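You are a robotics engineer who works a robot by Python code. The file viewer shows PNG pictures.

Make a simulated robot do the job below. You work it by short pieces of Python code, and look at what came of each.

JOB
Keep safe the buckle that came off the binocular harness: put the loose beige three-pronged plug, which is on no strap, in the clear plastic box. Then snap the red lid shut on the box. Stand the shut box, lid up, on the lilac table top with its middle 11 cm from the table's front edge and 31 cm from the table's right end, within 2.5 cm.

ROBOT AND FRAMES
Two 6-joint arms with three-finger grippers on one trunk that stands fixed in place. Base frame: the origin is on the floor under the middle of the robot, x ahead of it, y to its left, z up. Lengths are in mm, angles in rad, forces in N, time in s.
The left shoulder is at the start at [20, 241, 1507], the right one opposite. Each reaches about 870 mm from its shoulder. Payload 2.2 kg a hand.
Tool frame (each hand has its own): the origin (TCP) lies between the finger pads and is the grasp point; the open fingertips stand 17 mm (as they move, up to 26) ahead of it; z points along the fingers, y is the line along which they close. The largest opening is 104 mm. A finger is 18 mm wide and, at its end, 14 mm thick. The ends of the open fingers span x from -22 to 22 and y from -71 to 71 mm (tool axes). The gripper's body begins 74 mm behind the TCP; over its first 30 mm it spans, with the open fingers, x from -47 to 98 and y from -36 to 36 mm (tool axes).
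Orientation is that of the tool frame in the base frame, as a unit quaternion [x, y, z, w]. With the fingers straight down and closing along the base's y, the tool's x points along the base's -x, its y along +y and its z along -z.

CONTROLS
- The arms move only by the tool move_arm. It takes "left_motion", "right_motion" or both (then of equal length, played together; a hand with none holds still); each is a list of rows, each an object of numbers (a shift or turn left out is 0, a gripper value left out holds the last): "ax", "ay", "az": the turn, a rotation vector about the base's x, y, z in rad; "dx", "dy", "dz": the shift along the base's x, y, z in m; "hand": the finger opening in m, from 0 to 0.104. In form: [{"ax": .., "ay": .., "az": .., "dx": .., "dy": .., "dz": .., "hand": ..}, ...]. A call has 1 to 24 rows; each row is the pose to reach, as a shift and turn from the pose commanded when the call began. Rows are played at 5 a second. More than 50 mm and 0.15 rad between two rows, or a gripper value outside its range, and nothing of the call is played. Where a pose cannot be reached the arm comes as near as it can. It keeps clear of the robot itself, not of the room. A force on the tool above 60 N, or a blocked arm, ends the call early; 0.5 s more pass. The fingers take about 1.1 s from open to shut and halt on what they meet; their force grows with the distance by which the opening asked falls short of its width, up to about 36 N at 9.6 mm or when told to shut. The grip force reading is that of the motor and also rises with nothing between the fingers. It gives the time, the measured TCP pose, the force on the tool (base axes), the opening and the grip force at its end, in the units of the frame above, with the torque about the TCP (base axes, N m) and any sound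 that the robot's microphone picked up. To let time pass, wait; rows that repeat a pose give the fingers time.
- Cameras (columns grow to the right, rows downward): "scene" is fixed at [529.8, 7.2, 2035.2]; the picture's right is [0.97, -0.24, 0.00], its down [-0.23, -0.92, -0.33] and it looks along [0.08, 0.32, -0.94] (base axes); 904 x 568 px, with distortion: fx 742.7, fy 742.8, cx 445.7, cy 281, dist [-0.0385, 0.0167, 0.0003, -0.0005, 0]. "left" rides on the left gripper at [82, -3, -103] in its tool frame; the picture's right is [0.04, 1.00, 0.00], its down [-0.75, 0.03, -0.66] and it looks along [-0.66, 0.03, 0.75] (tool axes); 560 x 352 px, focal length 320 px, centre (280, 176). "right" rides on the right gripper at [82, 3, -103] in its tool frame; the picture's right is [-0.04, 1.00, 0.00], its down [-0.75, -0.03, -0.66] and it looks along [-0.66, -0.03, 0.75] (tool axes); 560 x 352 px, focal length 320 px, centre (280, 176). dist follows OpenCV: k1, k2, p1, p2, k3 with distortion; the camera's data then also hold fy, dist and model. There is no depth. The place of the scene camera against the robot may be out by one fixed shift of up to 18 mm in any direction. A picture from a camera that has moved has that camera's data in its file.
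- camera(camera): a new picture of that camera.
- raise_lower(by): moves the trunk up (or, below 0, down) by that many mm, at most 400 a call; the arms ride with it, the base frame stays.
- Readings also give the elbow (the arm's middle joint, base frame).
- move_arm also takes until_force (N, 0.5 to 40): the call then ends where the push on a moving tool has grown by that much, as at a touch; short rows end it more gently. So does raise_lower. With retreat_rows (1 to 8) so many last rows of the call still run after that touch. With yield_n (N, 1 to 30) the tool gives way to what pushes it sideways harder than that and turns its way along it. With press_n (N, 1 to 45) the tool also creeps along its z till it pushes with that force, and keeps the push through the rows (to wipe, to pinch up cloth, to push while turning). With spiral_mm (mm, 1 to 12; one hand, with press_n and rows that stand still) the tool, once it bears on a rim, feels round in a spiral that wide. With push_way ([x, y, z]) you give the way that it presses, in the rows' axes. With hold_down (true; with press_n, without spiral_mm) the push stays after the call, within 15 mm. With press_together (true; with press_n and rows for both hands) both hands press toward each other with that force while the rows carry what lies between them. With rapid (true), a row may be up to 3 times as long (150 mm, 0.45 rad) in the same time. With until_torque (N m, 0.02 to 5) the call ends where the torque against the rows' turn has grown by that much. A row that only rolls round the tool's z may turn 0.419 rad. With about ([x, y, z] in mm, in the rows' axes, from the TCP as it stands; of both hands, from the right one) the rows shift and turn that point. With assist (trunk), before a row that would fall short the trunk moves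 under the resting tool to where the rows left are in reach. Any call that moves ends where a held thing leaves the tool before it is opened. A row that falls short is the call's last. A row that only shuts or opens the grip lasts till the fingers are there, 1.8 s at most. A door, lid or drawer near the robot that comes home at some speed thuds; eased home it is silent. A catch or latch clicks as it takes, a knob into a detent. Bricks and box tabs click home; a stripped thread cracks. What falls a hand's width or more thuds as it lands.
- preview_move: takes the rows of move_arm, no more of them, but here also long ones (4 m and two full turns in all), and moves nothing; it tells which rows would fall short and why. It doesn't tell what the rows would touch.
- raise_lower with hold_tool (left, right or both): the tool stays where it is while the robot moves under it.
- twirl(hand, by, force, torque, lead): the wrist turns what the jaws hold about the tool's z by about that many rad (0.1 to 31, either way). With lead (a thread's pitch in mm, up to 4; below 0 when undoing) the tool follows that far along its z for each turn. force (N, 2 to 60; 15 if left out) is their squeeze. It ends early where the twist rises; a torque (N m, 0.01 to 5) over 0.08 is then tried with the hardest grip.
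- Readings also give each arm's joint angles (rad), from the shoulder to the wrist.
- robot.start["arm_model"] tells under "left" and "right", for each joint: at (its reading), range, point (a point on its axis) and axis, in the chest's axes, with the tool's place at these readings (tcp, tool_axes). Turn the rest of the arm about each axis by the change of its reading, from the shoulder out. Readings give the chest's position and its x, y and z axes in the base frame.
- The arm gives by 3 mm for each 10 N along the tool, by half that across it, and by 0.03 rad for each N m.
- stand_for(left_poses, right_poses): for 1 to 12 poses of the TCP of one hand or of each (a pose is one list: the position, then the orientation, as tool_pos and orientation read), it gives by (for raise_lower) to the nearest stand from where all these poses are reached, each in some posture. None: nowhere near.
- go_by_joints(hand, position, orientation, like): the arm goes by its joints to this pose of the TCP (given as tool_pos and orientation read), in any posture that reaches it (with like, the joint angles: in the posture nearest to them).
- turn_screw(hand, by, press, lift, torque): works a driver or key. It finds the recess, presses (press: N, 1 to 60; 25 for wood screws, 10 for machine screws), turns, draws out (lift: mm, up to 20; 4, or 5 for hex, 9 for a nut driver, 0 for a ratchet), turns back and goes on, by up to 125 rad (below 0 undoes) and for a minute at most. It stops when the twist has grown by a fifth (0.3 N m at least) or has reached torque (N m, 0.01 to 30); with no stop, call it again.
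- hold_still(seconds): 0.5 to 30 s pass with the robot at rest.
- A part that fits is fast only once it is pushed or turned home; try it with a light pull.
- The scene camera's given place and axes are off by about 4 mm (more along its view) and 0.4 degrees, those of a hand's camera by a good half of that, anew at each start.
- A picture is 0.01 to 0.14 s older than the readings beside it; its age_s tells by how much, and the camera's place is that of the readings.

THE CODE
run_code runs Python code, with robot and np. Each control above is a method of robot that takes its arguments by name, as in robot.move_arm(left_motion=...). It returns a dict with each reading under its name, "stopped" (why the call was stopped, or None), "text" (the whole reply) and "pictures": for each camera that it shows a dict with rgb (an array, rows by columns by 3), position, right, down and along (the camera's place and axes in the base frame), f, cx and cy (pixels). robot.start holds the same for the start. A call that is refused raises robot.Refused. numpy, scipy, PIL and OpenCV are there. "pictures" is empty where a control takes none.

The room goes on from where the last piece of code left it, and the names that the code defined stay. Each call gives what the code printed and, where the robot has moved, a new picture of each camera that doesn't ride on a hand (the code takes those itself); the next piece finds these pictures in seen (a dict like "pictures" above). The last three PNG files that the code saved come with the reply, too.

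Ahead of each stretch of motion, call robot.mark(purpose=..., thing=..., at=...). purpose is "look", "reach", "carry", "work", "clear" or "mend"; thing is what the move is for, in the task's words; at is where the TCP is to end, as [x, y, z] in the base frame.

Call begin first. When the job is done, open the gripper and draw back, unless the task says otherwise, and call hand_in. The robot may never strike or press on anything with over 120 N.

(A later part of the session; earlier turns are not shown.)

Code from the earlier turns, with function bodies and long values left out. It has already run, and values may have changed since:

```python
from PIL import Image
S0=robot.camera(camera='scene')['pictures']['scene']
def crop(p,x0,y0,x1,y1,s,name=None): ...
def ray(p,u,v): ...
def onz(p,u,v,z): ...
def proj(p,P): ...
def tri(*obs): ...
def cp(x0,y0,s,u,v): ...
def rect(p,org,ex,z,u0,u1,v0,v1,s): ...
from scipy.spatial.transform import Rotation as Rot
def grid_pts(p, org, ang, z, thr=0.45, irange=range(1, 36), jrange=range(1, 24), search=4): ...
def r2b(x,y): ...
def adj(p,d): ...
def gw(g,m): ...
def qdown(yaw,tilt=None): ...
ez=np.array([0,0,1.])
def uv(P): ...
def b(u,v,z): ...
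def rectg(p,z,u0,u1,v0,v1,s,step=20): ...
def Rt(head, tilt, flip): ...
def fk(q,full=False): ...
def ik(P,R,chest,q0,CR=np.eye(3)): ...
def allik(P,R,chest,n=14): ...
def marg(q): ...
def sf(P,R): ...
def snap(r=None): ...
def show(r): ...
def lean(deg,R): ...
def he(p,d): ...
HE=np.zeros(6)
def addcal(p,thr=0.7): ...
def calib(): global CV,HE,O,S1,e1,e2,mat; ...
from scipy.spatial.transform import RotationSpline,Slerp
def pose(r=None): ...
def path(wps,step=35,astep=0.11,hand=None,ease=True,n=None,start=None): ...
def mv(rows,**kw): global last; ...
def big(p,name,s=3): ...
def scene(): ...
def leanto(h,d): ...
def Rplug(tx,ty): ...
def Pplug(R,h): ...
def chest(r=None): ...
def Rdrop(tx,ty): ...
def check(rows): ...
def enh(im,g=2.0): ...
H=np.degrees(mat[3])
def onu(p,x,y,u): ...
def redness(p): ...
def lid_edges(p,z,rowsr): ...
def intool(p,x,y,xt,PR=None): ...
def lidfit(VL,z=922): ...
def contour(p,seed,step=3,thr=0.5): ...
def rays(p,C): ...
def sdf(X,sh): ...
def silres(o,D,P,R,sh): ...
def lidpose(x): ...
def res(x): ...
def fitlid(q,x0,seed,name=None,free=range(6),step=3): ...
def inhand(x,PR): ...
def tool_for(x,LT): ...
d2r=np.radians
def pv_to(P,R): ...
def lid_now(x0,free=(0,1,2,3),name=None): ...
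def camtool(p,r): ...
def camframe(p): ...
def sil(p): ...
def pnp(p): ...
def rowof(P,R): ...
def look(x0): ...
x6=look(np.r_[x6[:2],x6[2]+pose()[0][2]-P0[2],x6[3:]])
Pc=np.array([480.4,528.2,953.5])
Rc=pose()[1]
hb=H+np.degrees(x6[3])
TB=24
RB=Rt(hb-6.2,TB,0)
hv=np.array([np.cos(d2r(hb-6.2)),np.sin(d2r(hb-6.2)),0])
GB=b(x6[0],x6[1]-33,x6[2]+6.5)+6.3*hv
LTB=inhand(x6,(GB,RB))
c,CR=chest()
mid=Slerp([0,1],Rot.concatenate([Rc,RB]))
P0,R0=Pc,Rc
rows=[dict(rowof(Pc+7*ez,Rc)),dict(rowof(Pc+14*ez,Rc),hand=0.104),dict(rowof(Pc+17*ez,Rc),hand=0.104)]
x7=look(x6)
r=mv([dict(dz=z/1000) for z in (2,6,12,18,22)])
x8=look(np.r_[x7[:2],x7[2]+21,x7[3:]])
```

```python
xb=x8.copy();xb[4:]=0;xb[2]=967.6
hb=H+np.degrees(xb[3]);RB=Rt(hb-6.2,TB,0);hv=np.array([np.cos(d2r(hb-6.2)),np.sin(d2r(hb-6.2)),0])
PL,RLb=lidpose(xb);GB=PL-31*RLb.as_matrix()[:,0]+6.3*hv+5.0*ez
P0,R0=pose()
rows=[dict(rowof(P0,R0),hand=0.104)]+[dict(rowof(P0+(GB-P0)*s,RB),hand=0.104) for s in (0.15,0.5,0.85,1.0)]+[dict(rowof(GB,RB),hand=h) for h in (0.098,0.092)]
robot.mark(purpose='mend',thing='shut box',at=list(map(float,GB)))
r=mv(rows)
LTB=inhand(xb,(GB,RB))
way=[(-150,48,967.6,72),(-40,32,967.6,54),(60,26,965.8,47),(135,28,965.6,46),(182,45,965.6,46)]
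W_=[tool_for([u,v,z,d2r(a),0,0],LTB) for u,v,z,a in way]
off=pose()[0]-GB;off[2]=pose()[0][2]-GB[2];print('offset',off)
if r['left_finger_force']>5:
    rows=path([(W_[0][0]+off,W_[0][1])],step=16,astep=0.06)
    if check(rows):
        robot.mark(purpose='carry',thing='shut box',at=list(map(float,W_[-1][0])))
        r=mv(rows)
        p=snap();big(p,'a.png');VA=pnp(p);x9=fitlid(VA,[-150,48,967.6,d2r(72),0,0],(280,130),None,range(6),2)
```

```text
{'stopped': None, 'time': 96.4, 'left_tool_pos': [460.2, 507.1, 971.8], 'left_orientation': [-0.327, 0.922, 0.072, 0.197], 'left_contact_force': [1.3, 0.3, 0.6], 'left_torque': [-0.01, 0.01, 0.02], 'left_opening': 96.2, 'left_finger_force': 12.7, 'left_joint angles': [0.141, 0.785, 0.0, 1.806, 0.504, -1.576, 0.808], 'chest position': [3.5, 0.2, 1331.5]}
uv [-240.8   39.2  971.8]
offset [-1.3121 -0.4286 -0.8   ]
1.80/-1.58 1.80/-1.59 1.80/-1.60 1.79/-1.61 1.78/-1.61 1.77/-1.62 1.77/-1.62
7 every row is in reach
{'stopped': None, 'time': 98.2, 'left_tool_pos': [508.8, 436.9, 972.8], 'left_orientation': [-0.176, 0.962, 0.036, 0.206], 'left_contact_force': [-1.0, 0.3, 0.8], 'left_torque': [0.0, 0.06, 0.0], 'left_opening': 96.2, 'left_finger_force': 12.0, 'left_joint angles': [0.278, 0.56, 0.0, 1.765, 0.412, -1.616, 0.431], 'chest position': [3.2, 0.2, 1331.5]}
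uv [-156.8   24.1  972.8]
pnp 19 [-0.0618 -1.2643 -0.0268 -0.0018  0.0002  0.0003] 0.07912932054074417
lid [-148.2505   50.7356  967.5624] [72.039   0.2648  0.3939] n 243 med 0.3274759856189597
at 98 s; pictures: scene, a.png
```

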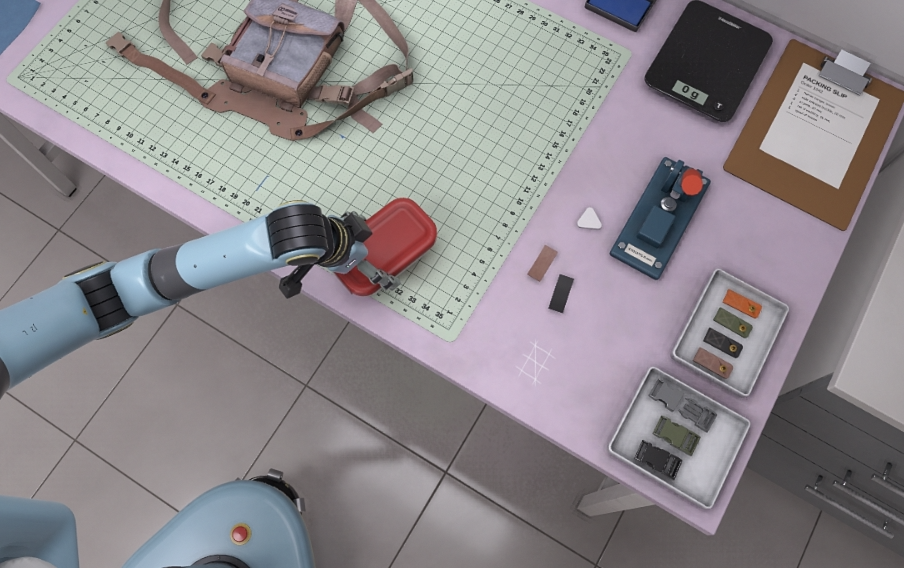

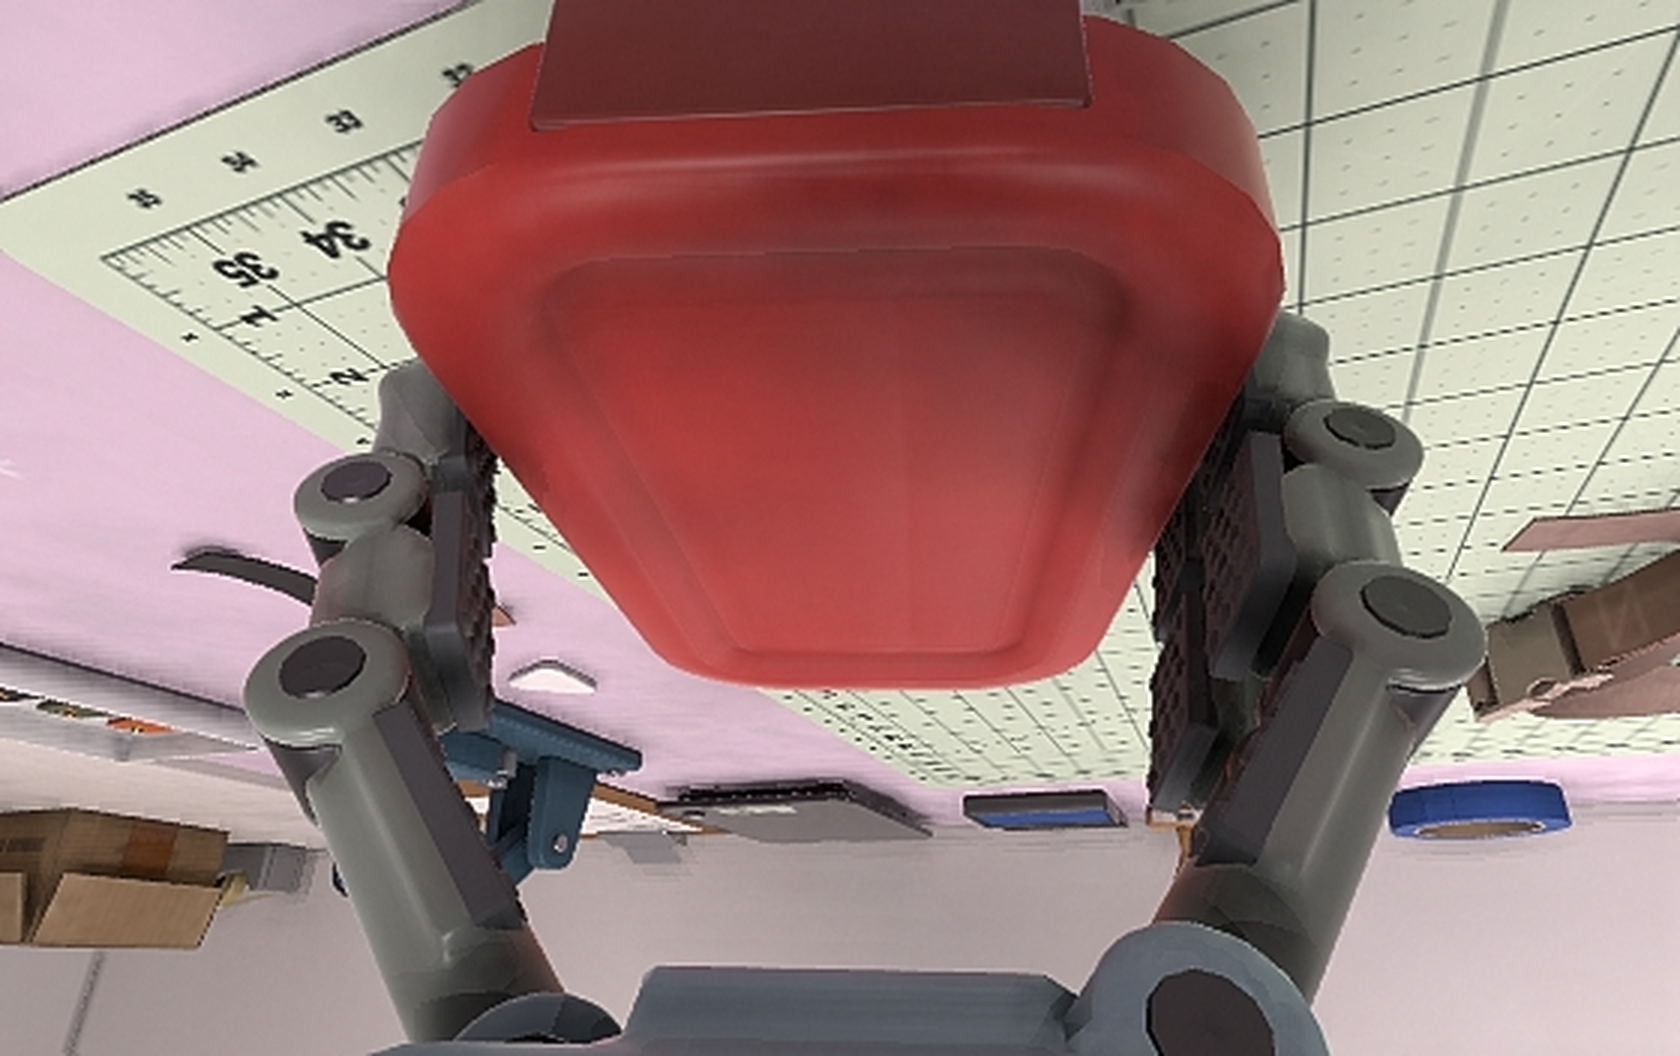

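```python
P0,R0=pose();off=P0-W_[0][0];print(off)
off[:2]*=0.3
rows=path([(P+off,R) for P,R in W_[1:]],n=24)
if check(rows):
    robot.mark(purpose='carry',thing='shut box',at=list(map(float,W_[-1][0])))
    r=mv(rows)
    p=snap();big(p,'a.png');VA=he(p,HE);x9=fitlid(VA,[182,45,965.6,d2r(46),0,0],(280,130),None,range(6),2)
    Sa=scene();xs=fitlid(Sa,[182,45,965.6,d2r(46),0,0],proj(Sa,b(220,85,965))[0],'b.png',[0,1,3],1)
```

```text
[ 0.0261 -0.2634  0.2   ]
1.76/-1.62 1.76/-1.62 1.75/-1.62 1.73/-1.62 1.72/-1.62 1.69/-1.63 1.66/-1.63 1.62/-1.62 1.59/-1.62 1.55/-1.61 1.50/-1.60 1.45/-1.59 1.39/-1.57 1.34/-1.54 1.27/-1.52 1.20/-1.49 1.13/-1.45 1.03/-1.41 0.93/-1.36 0.83/-1.31 0.73/-1.27 0.64/-1.22 0.58/-1.19 0.56/-1.18
24 every row is in reach
{'stopped': None, 'time': 103.3, 'left_tool_pos': [736.7, 210.9, 971.5], 'left_orientation': [0.048, 0.978, -0.011, 0.203], 'left_contact_force': [-1.7, 0.4, 5.4], 'left_torque': [0.0, 0.07, -0.02], 'left_opening': 96.1, 'left_finger_force': 11.9, 'left_joint angles': [1.058, -0.035, 0.0, 0.56, 0.012, -1.196, -0.072], 'chest position': [2.7, -0.6, 1331.7]}
uv [164.2  26.3 971.5]
lid [182.9344  44.7141 964.9895] [45.4847  0.0559 -0.1502] n 237 med 0.3401611441782158
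lid [182.1055  43.2887 965.6   ] [45.0622  0.      0.    ] n 184 med 0.16034657080829054
at 103 s; pictures: scene, a.png, b.png
```

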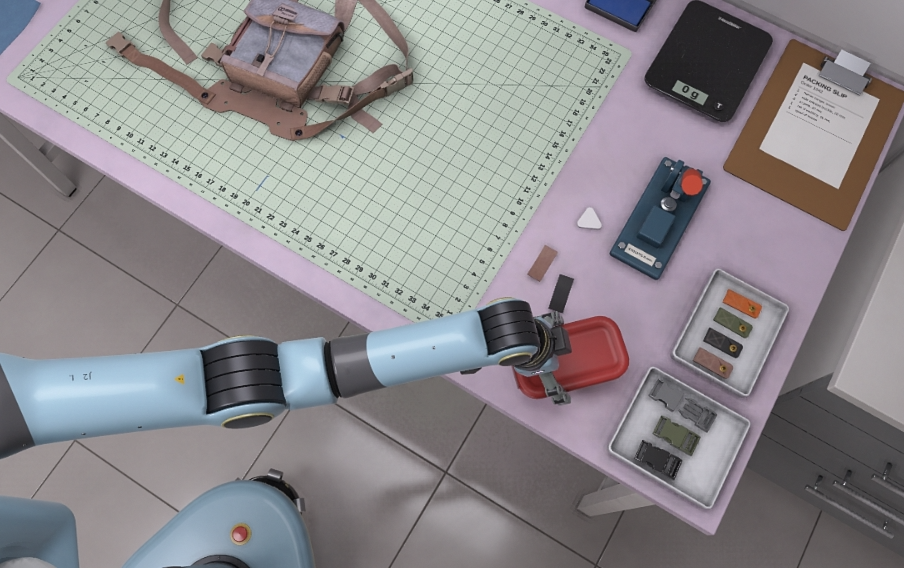

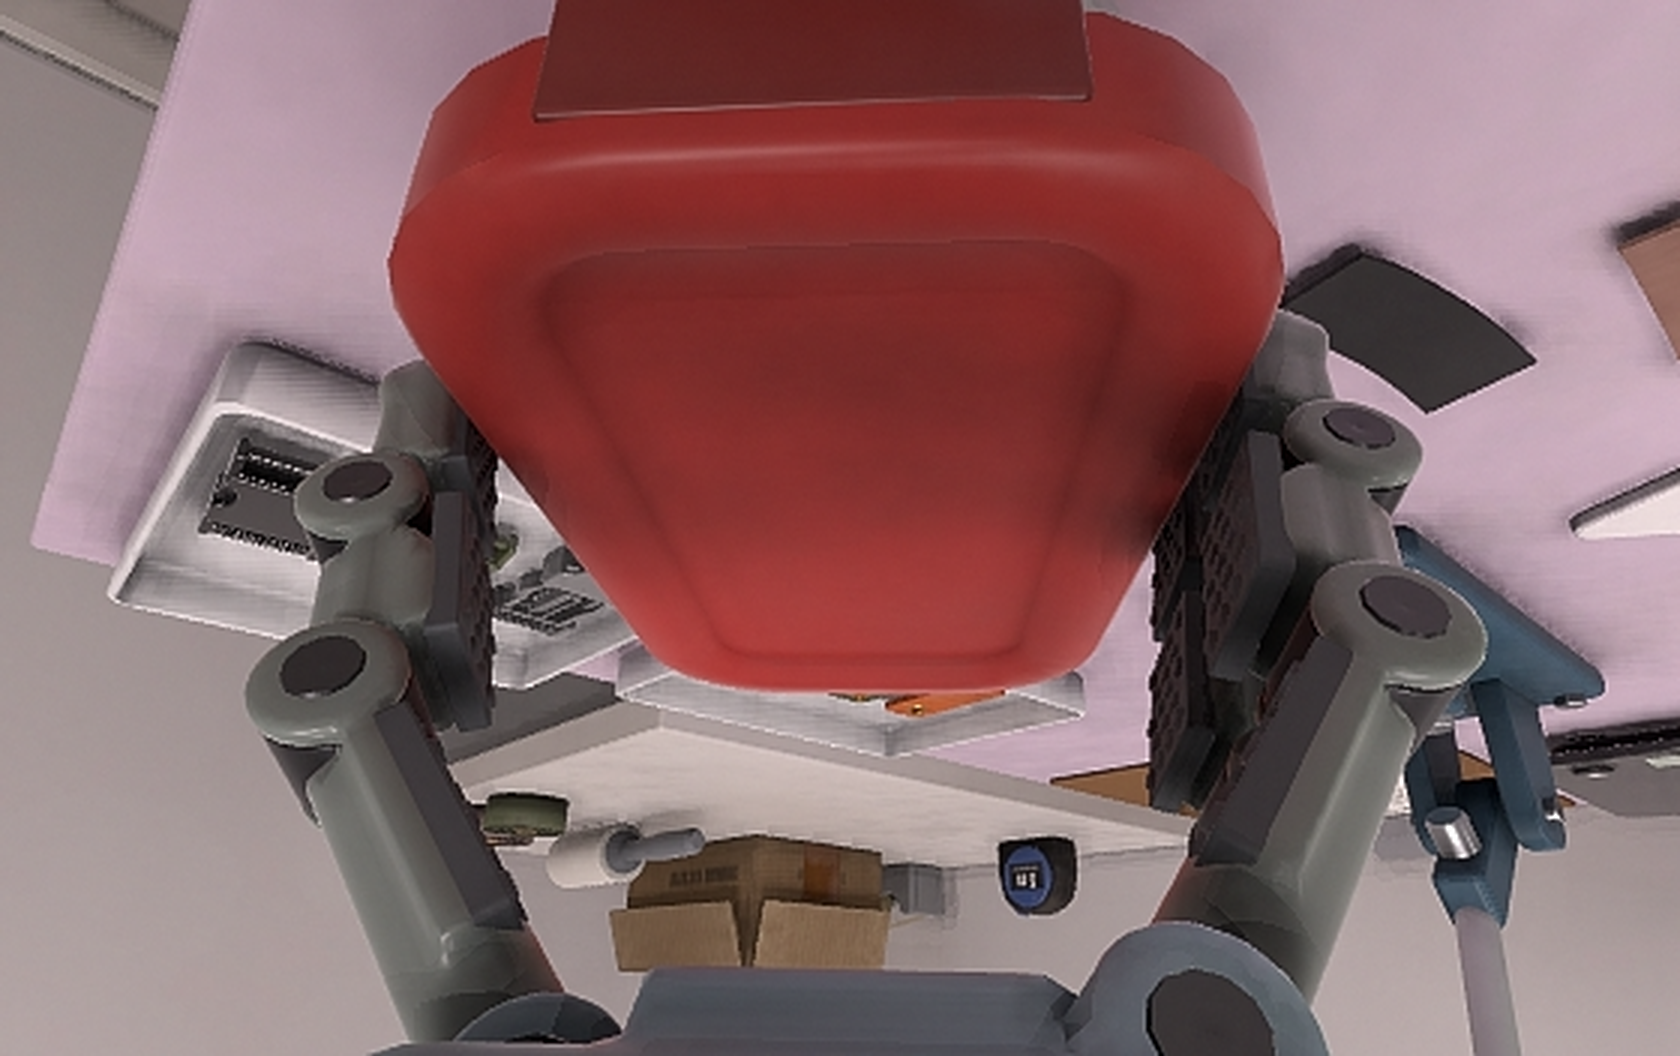

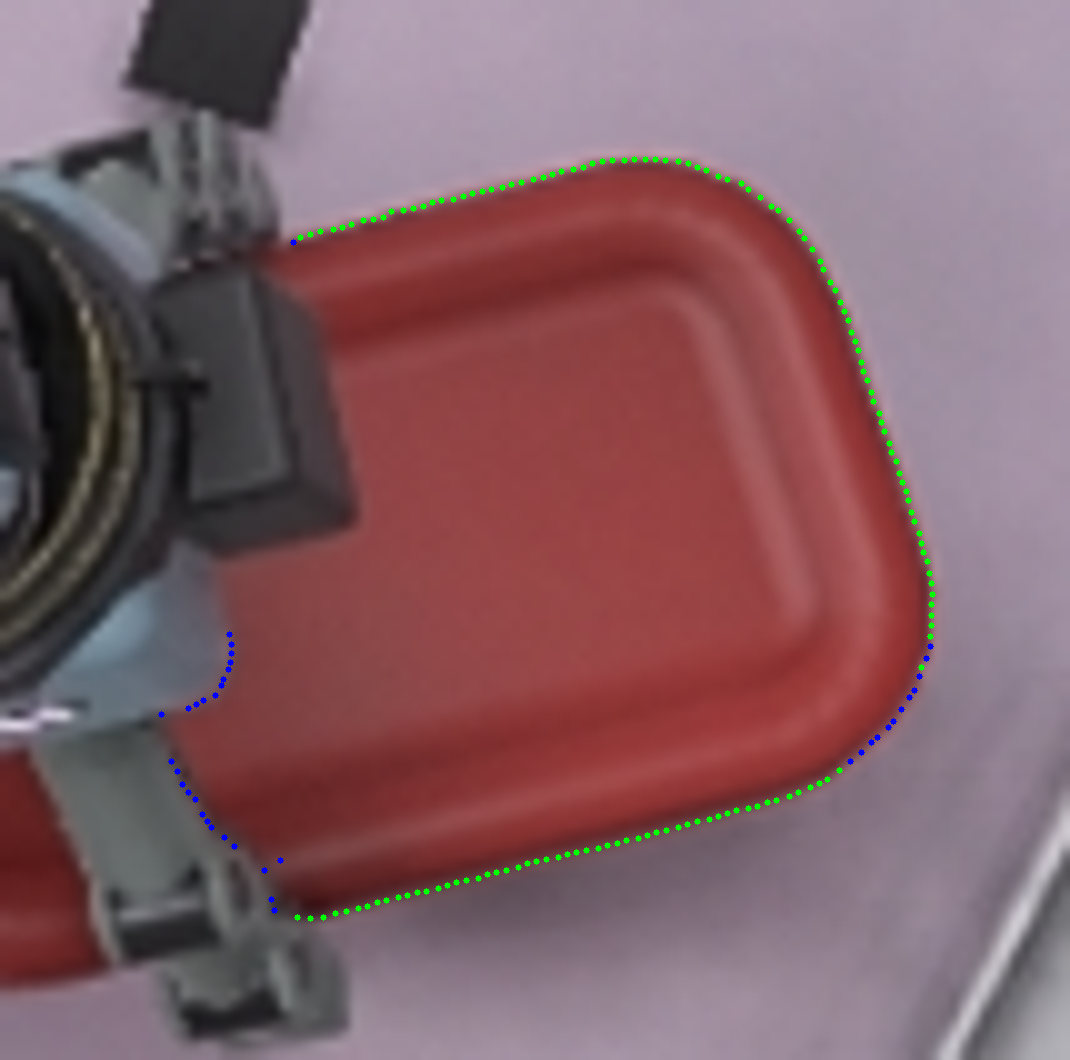

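```python
P0,R0=pose();hv=np.array([np.cos(d2r(H+45.5)),np.sin(d2r(H+45.5)),0])
PE=P0-150*hv+50*ez
rows=[dict(dz=0.0015,hand=0.104)]
rows2=path([(P0-10*hv+16*ez,R0),(P0-45*hv+40*ez,R0),(PE,R0)],step=24)
if check(rows2):
    robot.mark(purpose='clear',thing='shut box',at=list(map(float,PE)))
    r=mv([dict(dz=0.001,hand=0.100),dict(dz=0.002,hand=0.104),dict(dz=0.003,hand=0.104)]+[dict(w,dz=max(w['dz'],0.004)) for w in rows2])
    p=snap();big(p,'a.png');VA=he(p,HE);x9=fitlid(VA,[182,44,965.6,d2r(45),0,0],proj(VA,b(182,44,965))[0],None,range(6),2)
    Sa=scene();xs=fitlid(Sa,[182,45,965.6,d2r(46),0,0],proj(Sa,b(200,65,965))[0],None,[0,1,3],1)
    print('from right end',492-xs[0],'from front',xs[1]+65)
    Image.fromarray(rectg(Sa,898.7,40,520,-100,200,3)).save('b.png')
    d=np.abs(Sa['rgb'].astype(int)-S0['rgb']).max(2)
    Image.fromarray(np.clip(d*4,0,255).astype(np.uint8)).resize((1356,852)).save('c.png')
```

```text
0.59/-1.22 0.72/-1.30 0.90/-1.41 1.07/-1.51 1.20/-1.58 1.33/-1.64 1.45/-1.70 1.55/-1.75 1.62/-1.78 1.64/-1.79
10 every row is in reach
{'stopped': None, 'time': 106.2, 'left_tool_pos': [587.2, 208.9, 1018.5], 'left_orientation': [0.045, 0.978, -0.01, 0.206], 'left_contact_force': [-0.3, -0.4, -0.1], 'left_torque': [0.01, -0.01, 0.02], 'left_opening': 104.0, 'left_finger_force': 0.1, 'left_joint angles': [0.555, -0.07, 0.0, 1.653, -0.031, -1.778, -0.08], 'chest position': [4.4, -0.7, 1331.9]}
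uv [  60.1  -81.1 1018.5]
lid [181.1939  42.0464 965.3657] [45.3836  0.0218 -0.8582] n 167 med 0.3409401553479262
lid [183.1564  43.6629 965.6   ] [45.3276  0.      0.    ] n 301 med 0.1110885697408061
from right end 308.8436067218182 from front 108.66292572789841
at 106 s; pictures: scene, a.png, b.png, c.png
```

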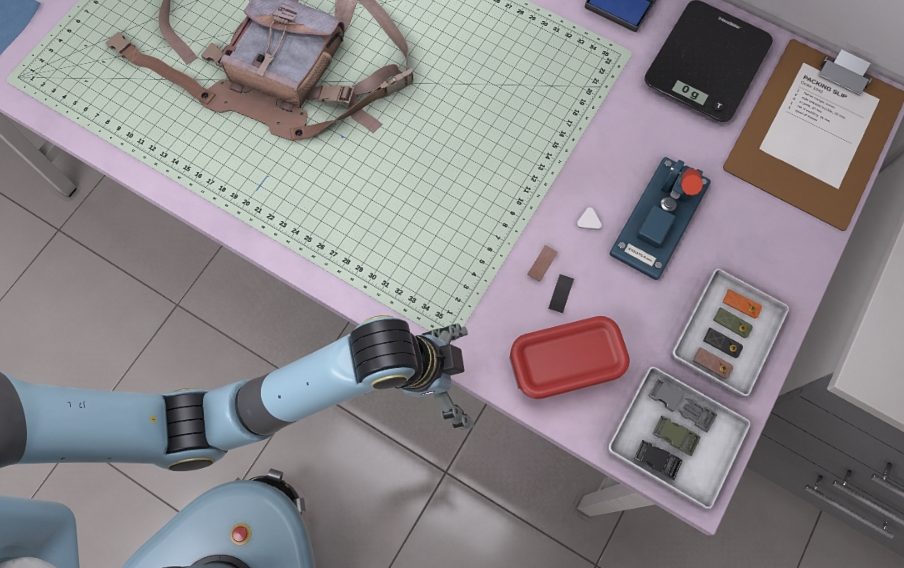

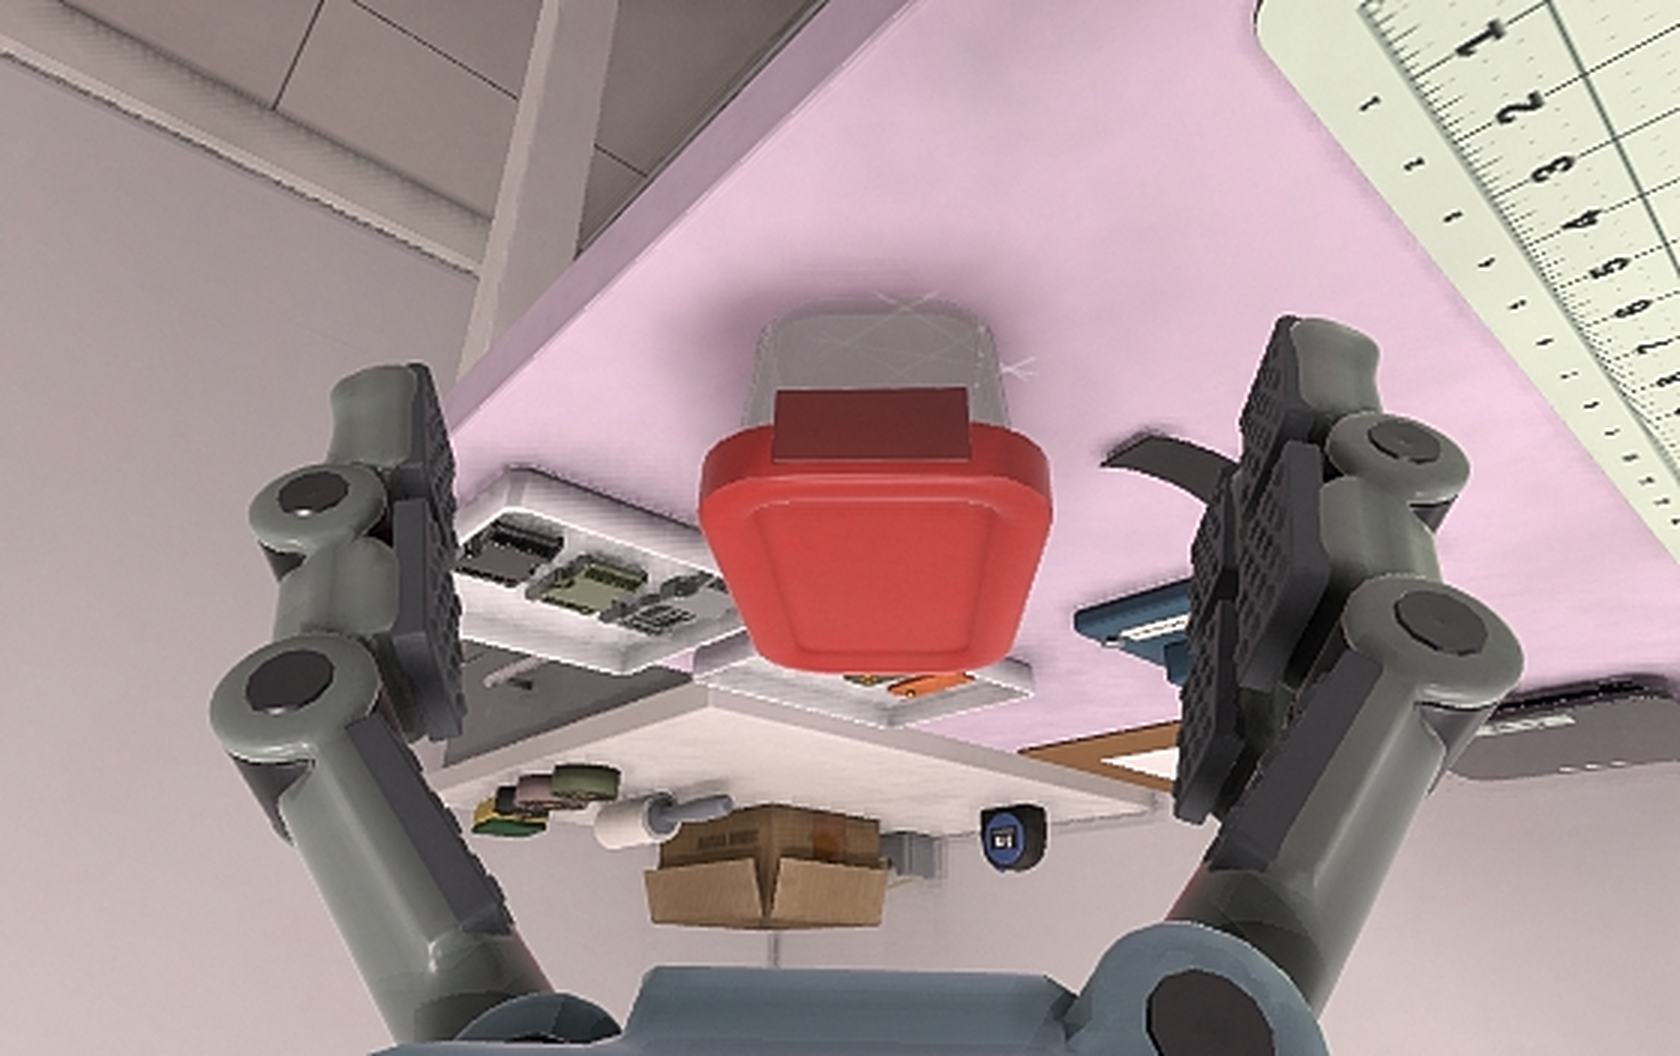

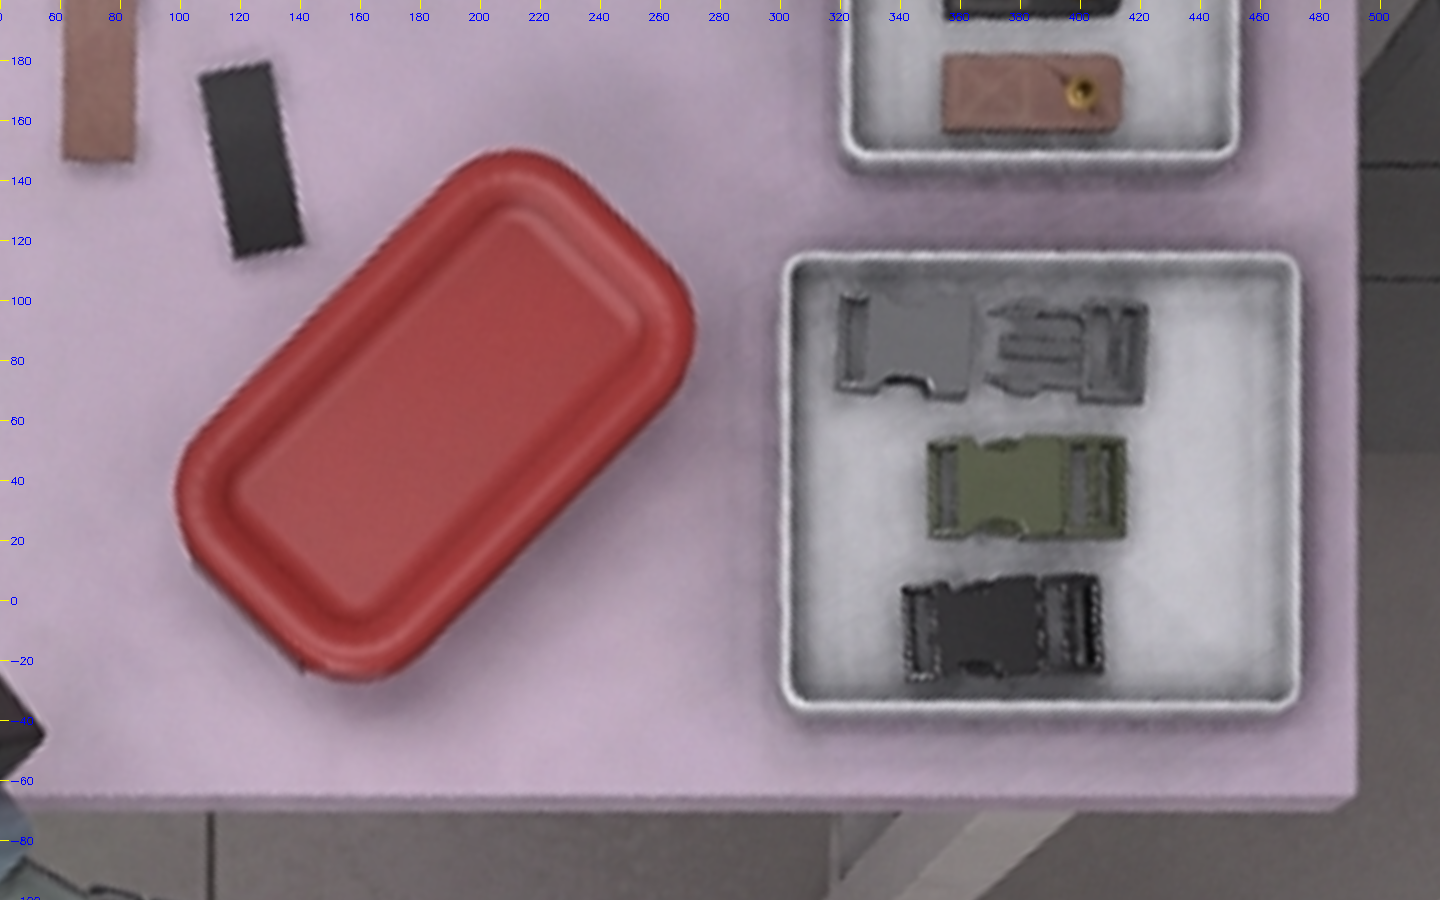

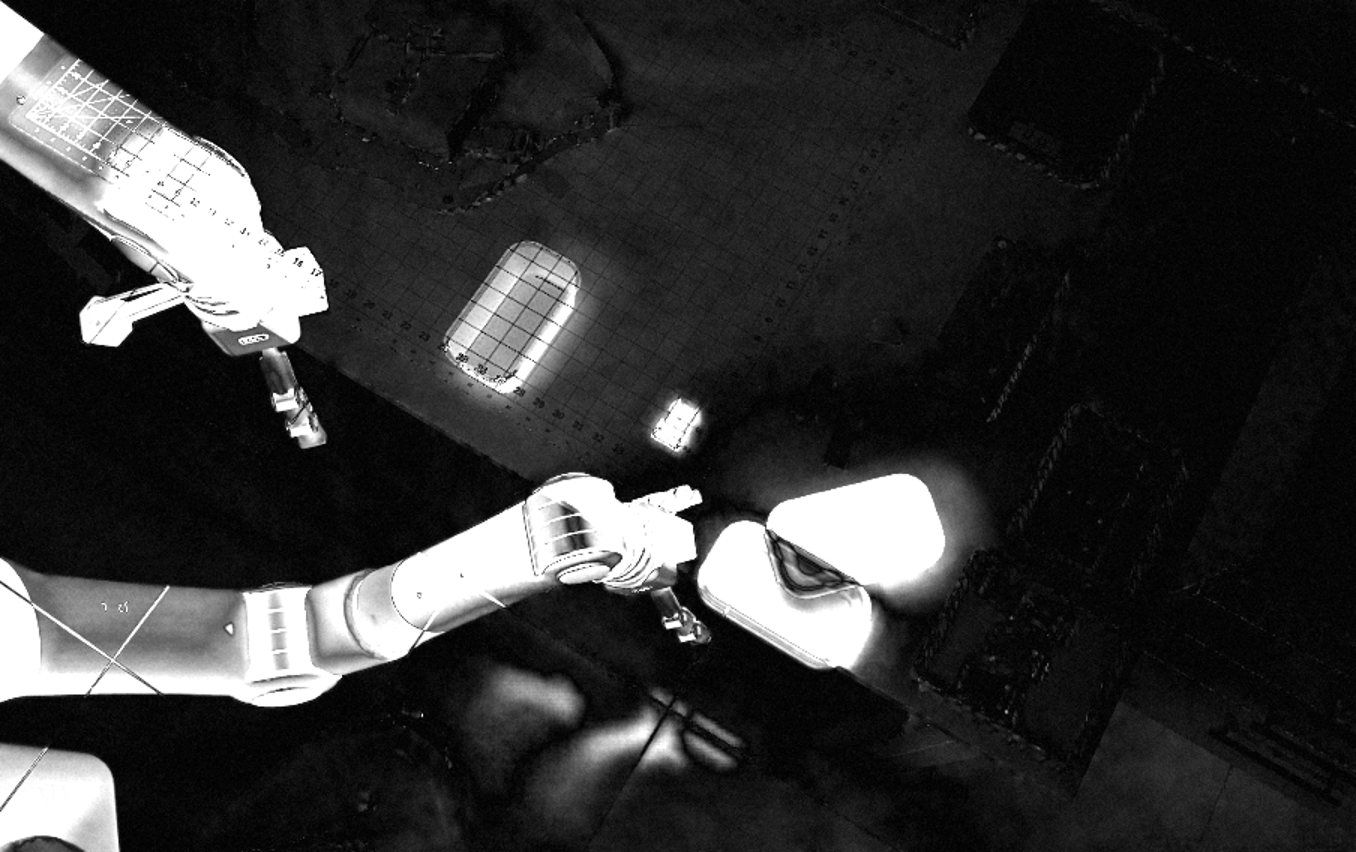

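Request:
hand_in()

```text
Handed in.
```

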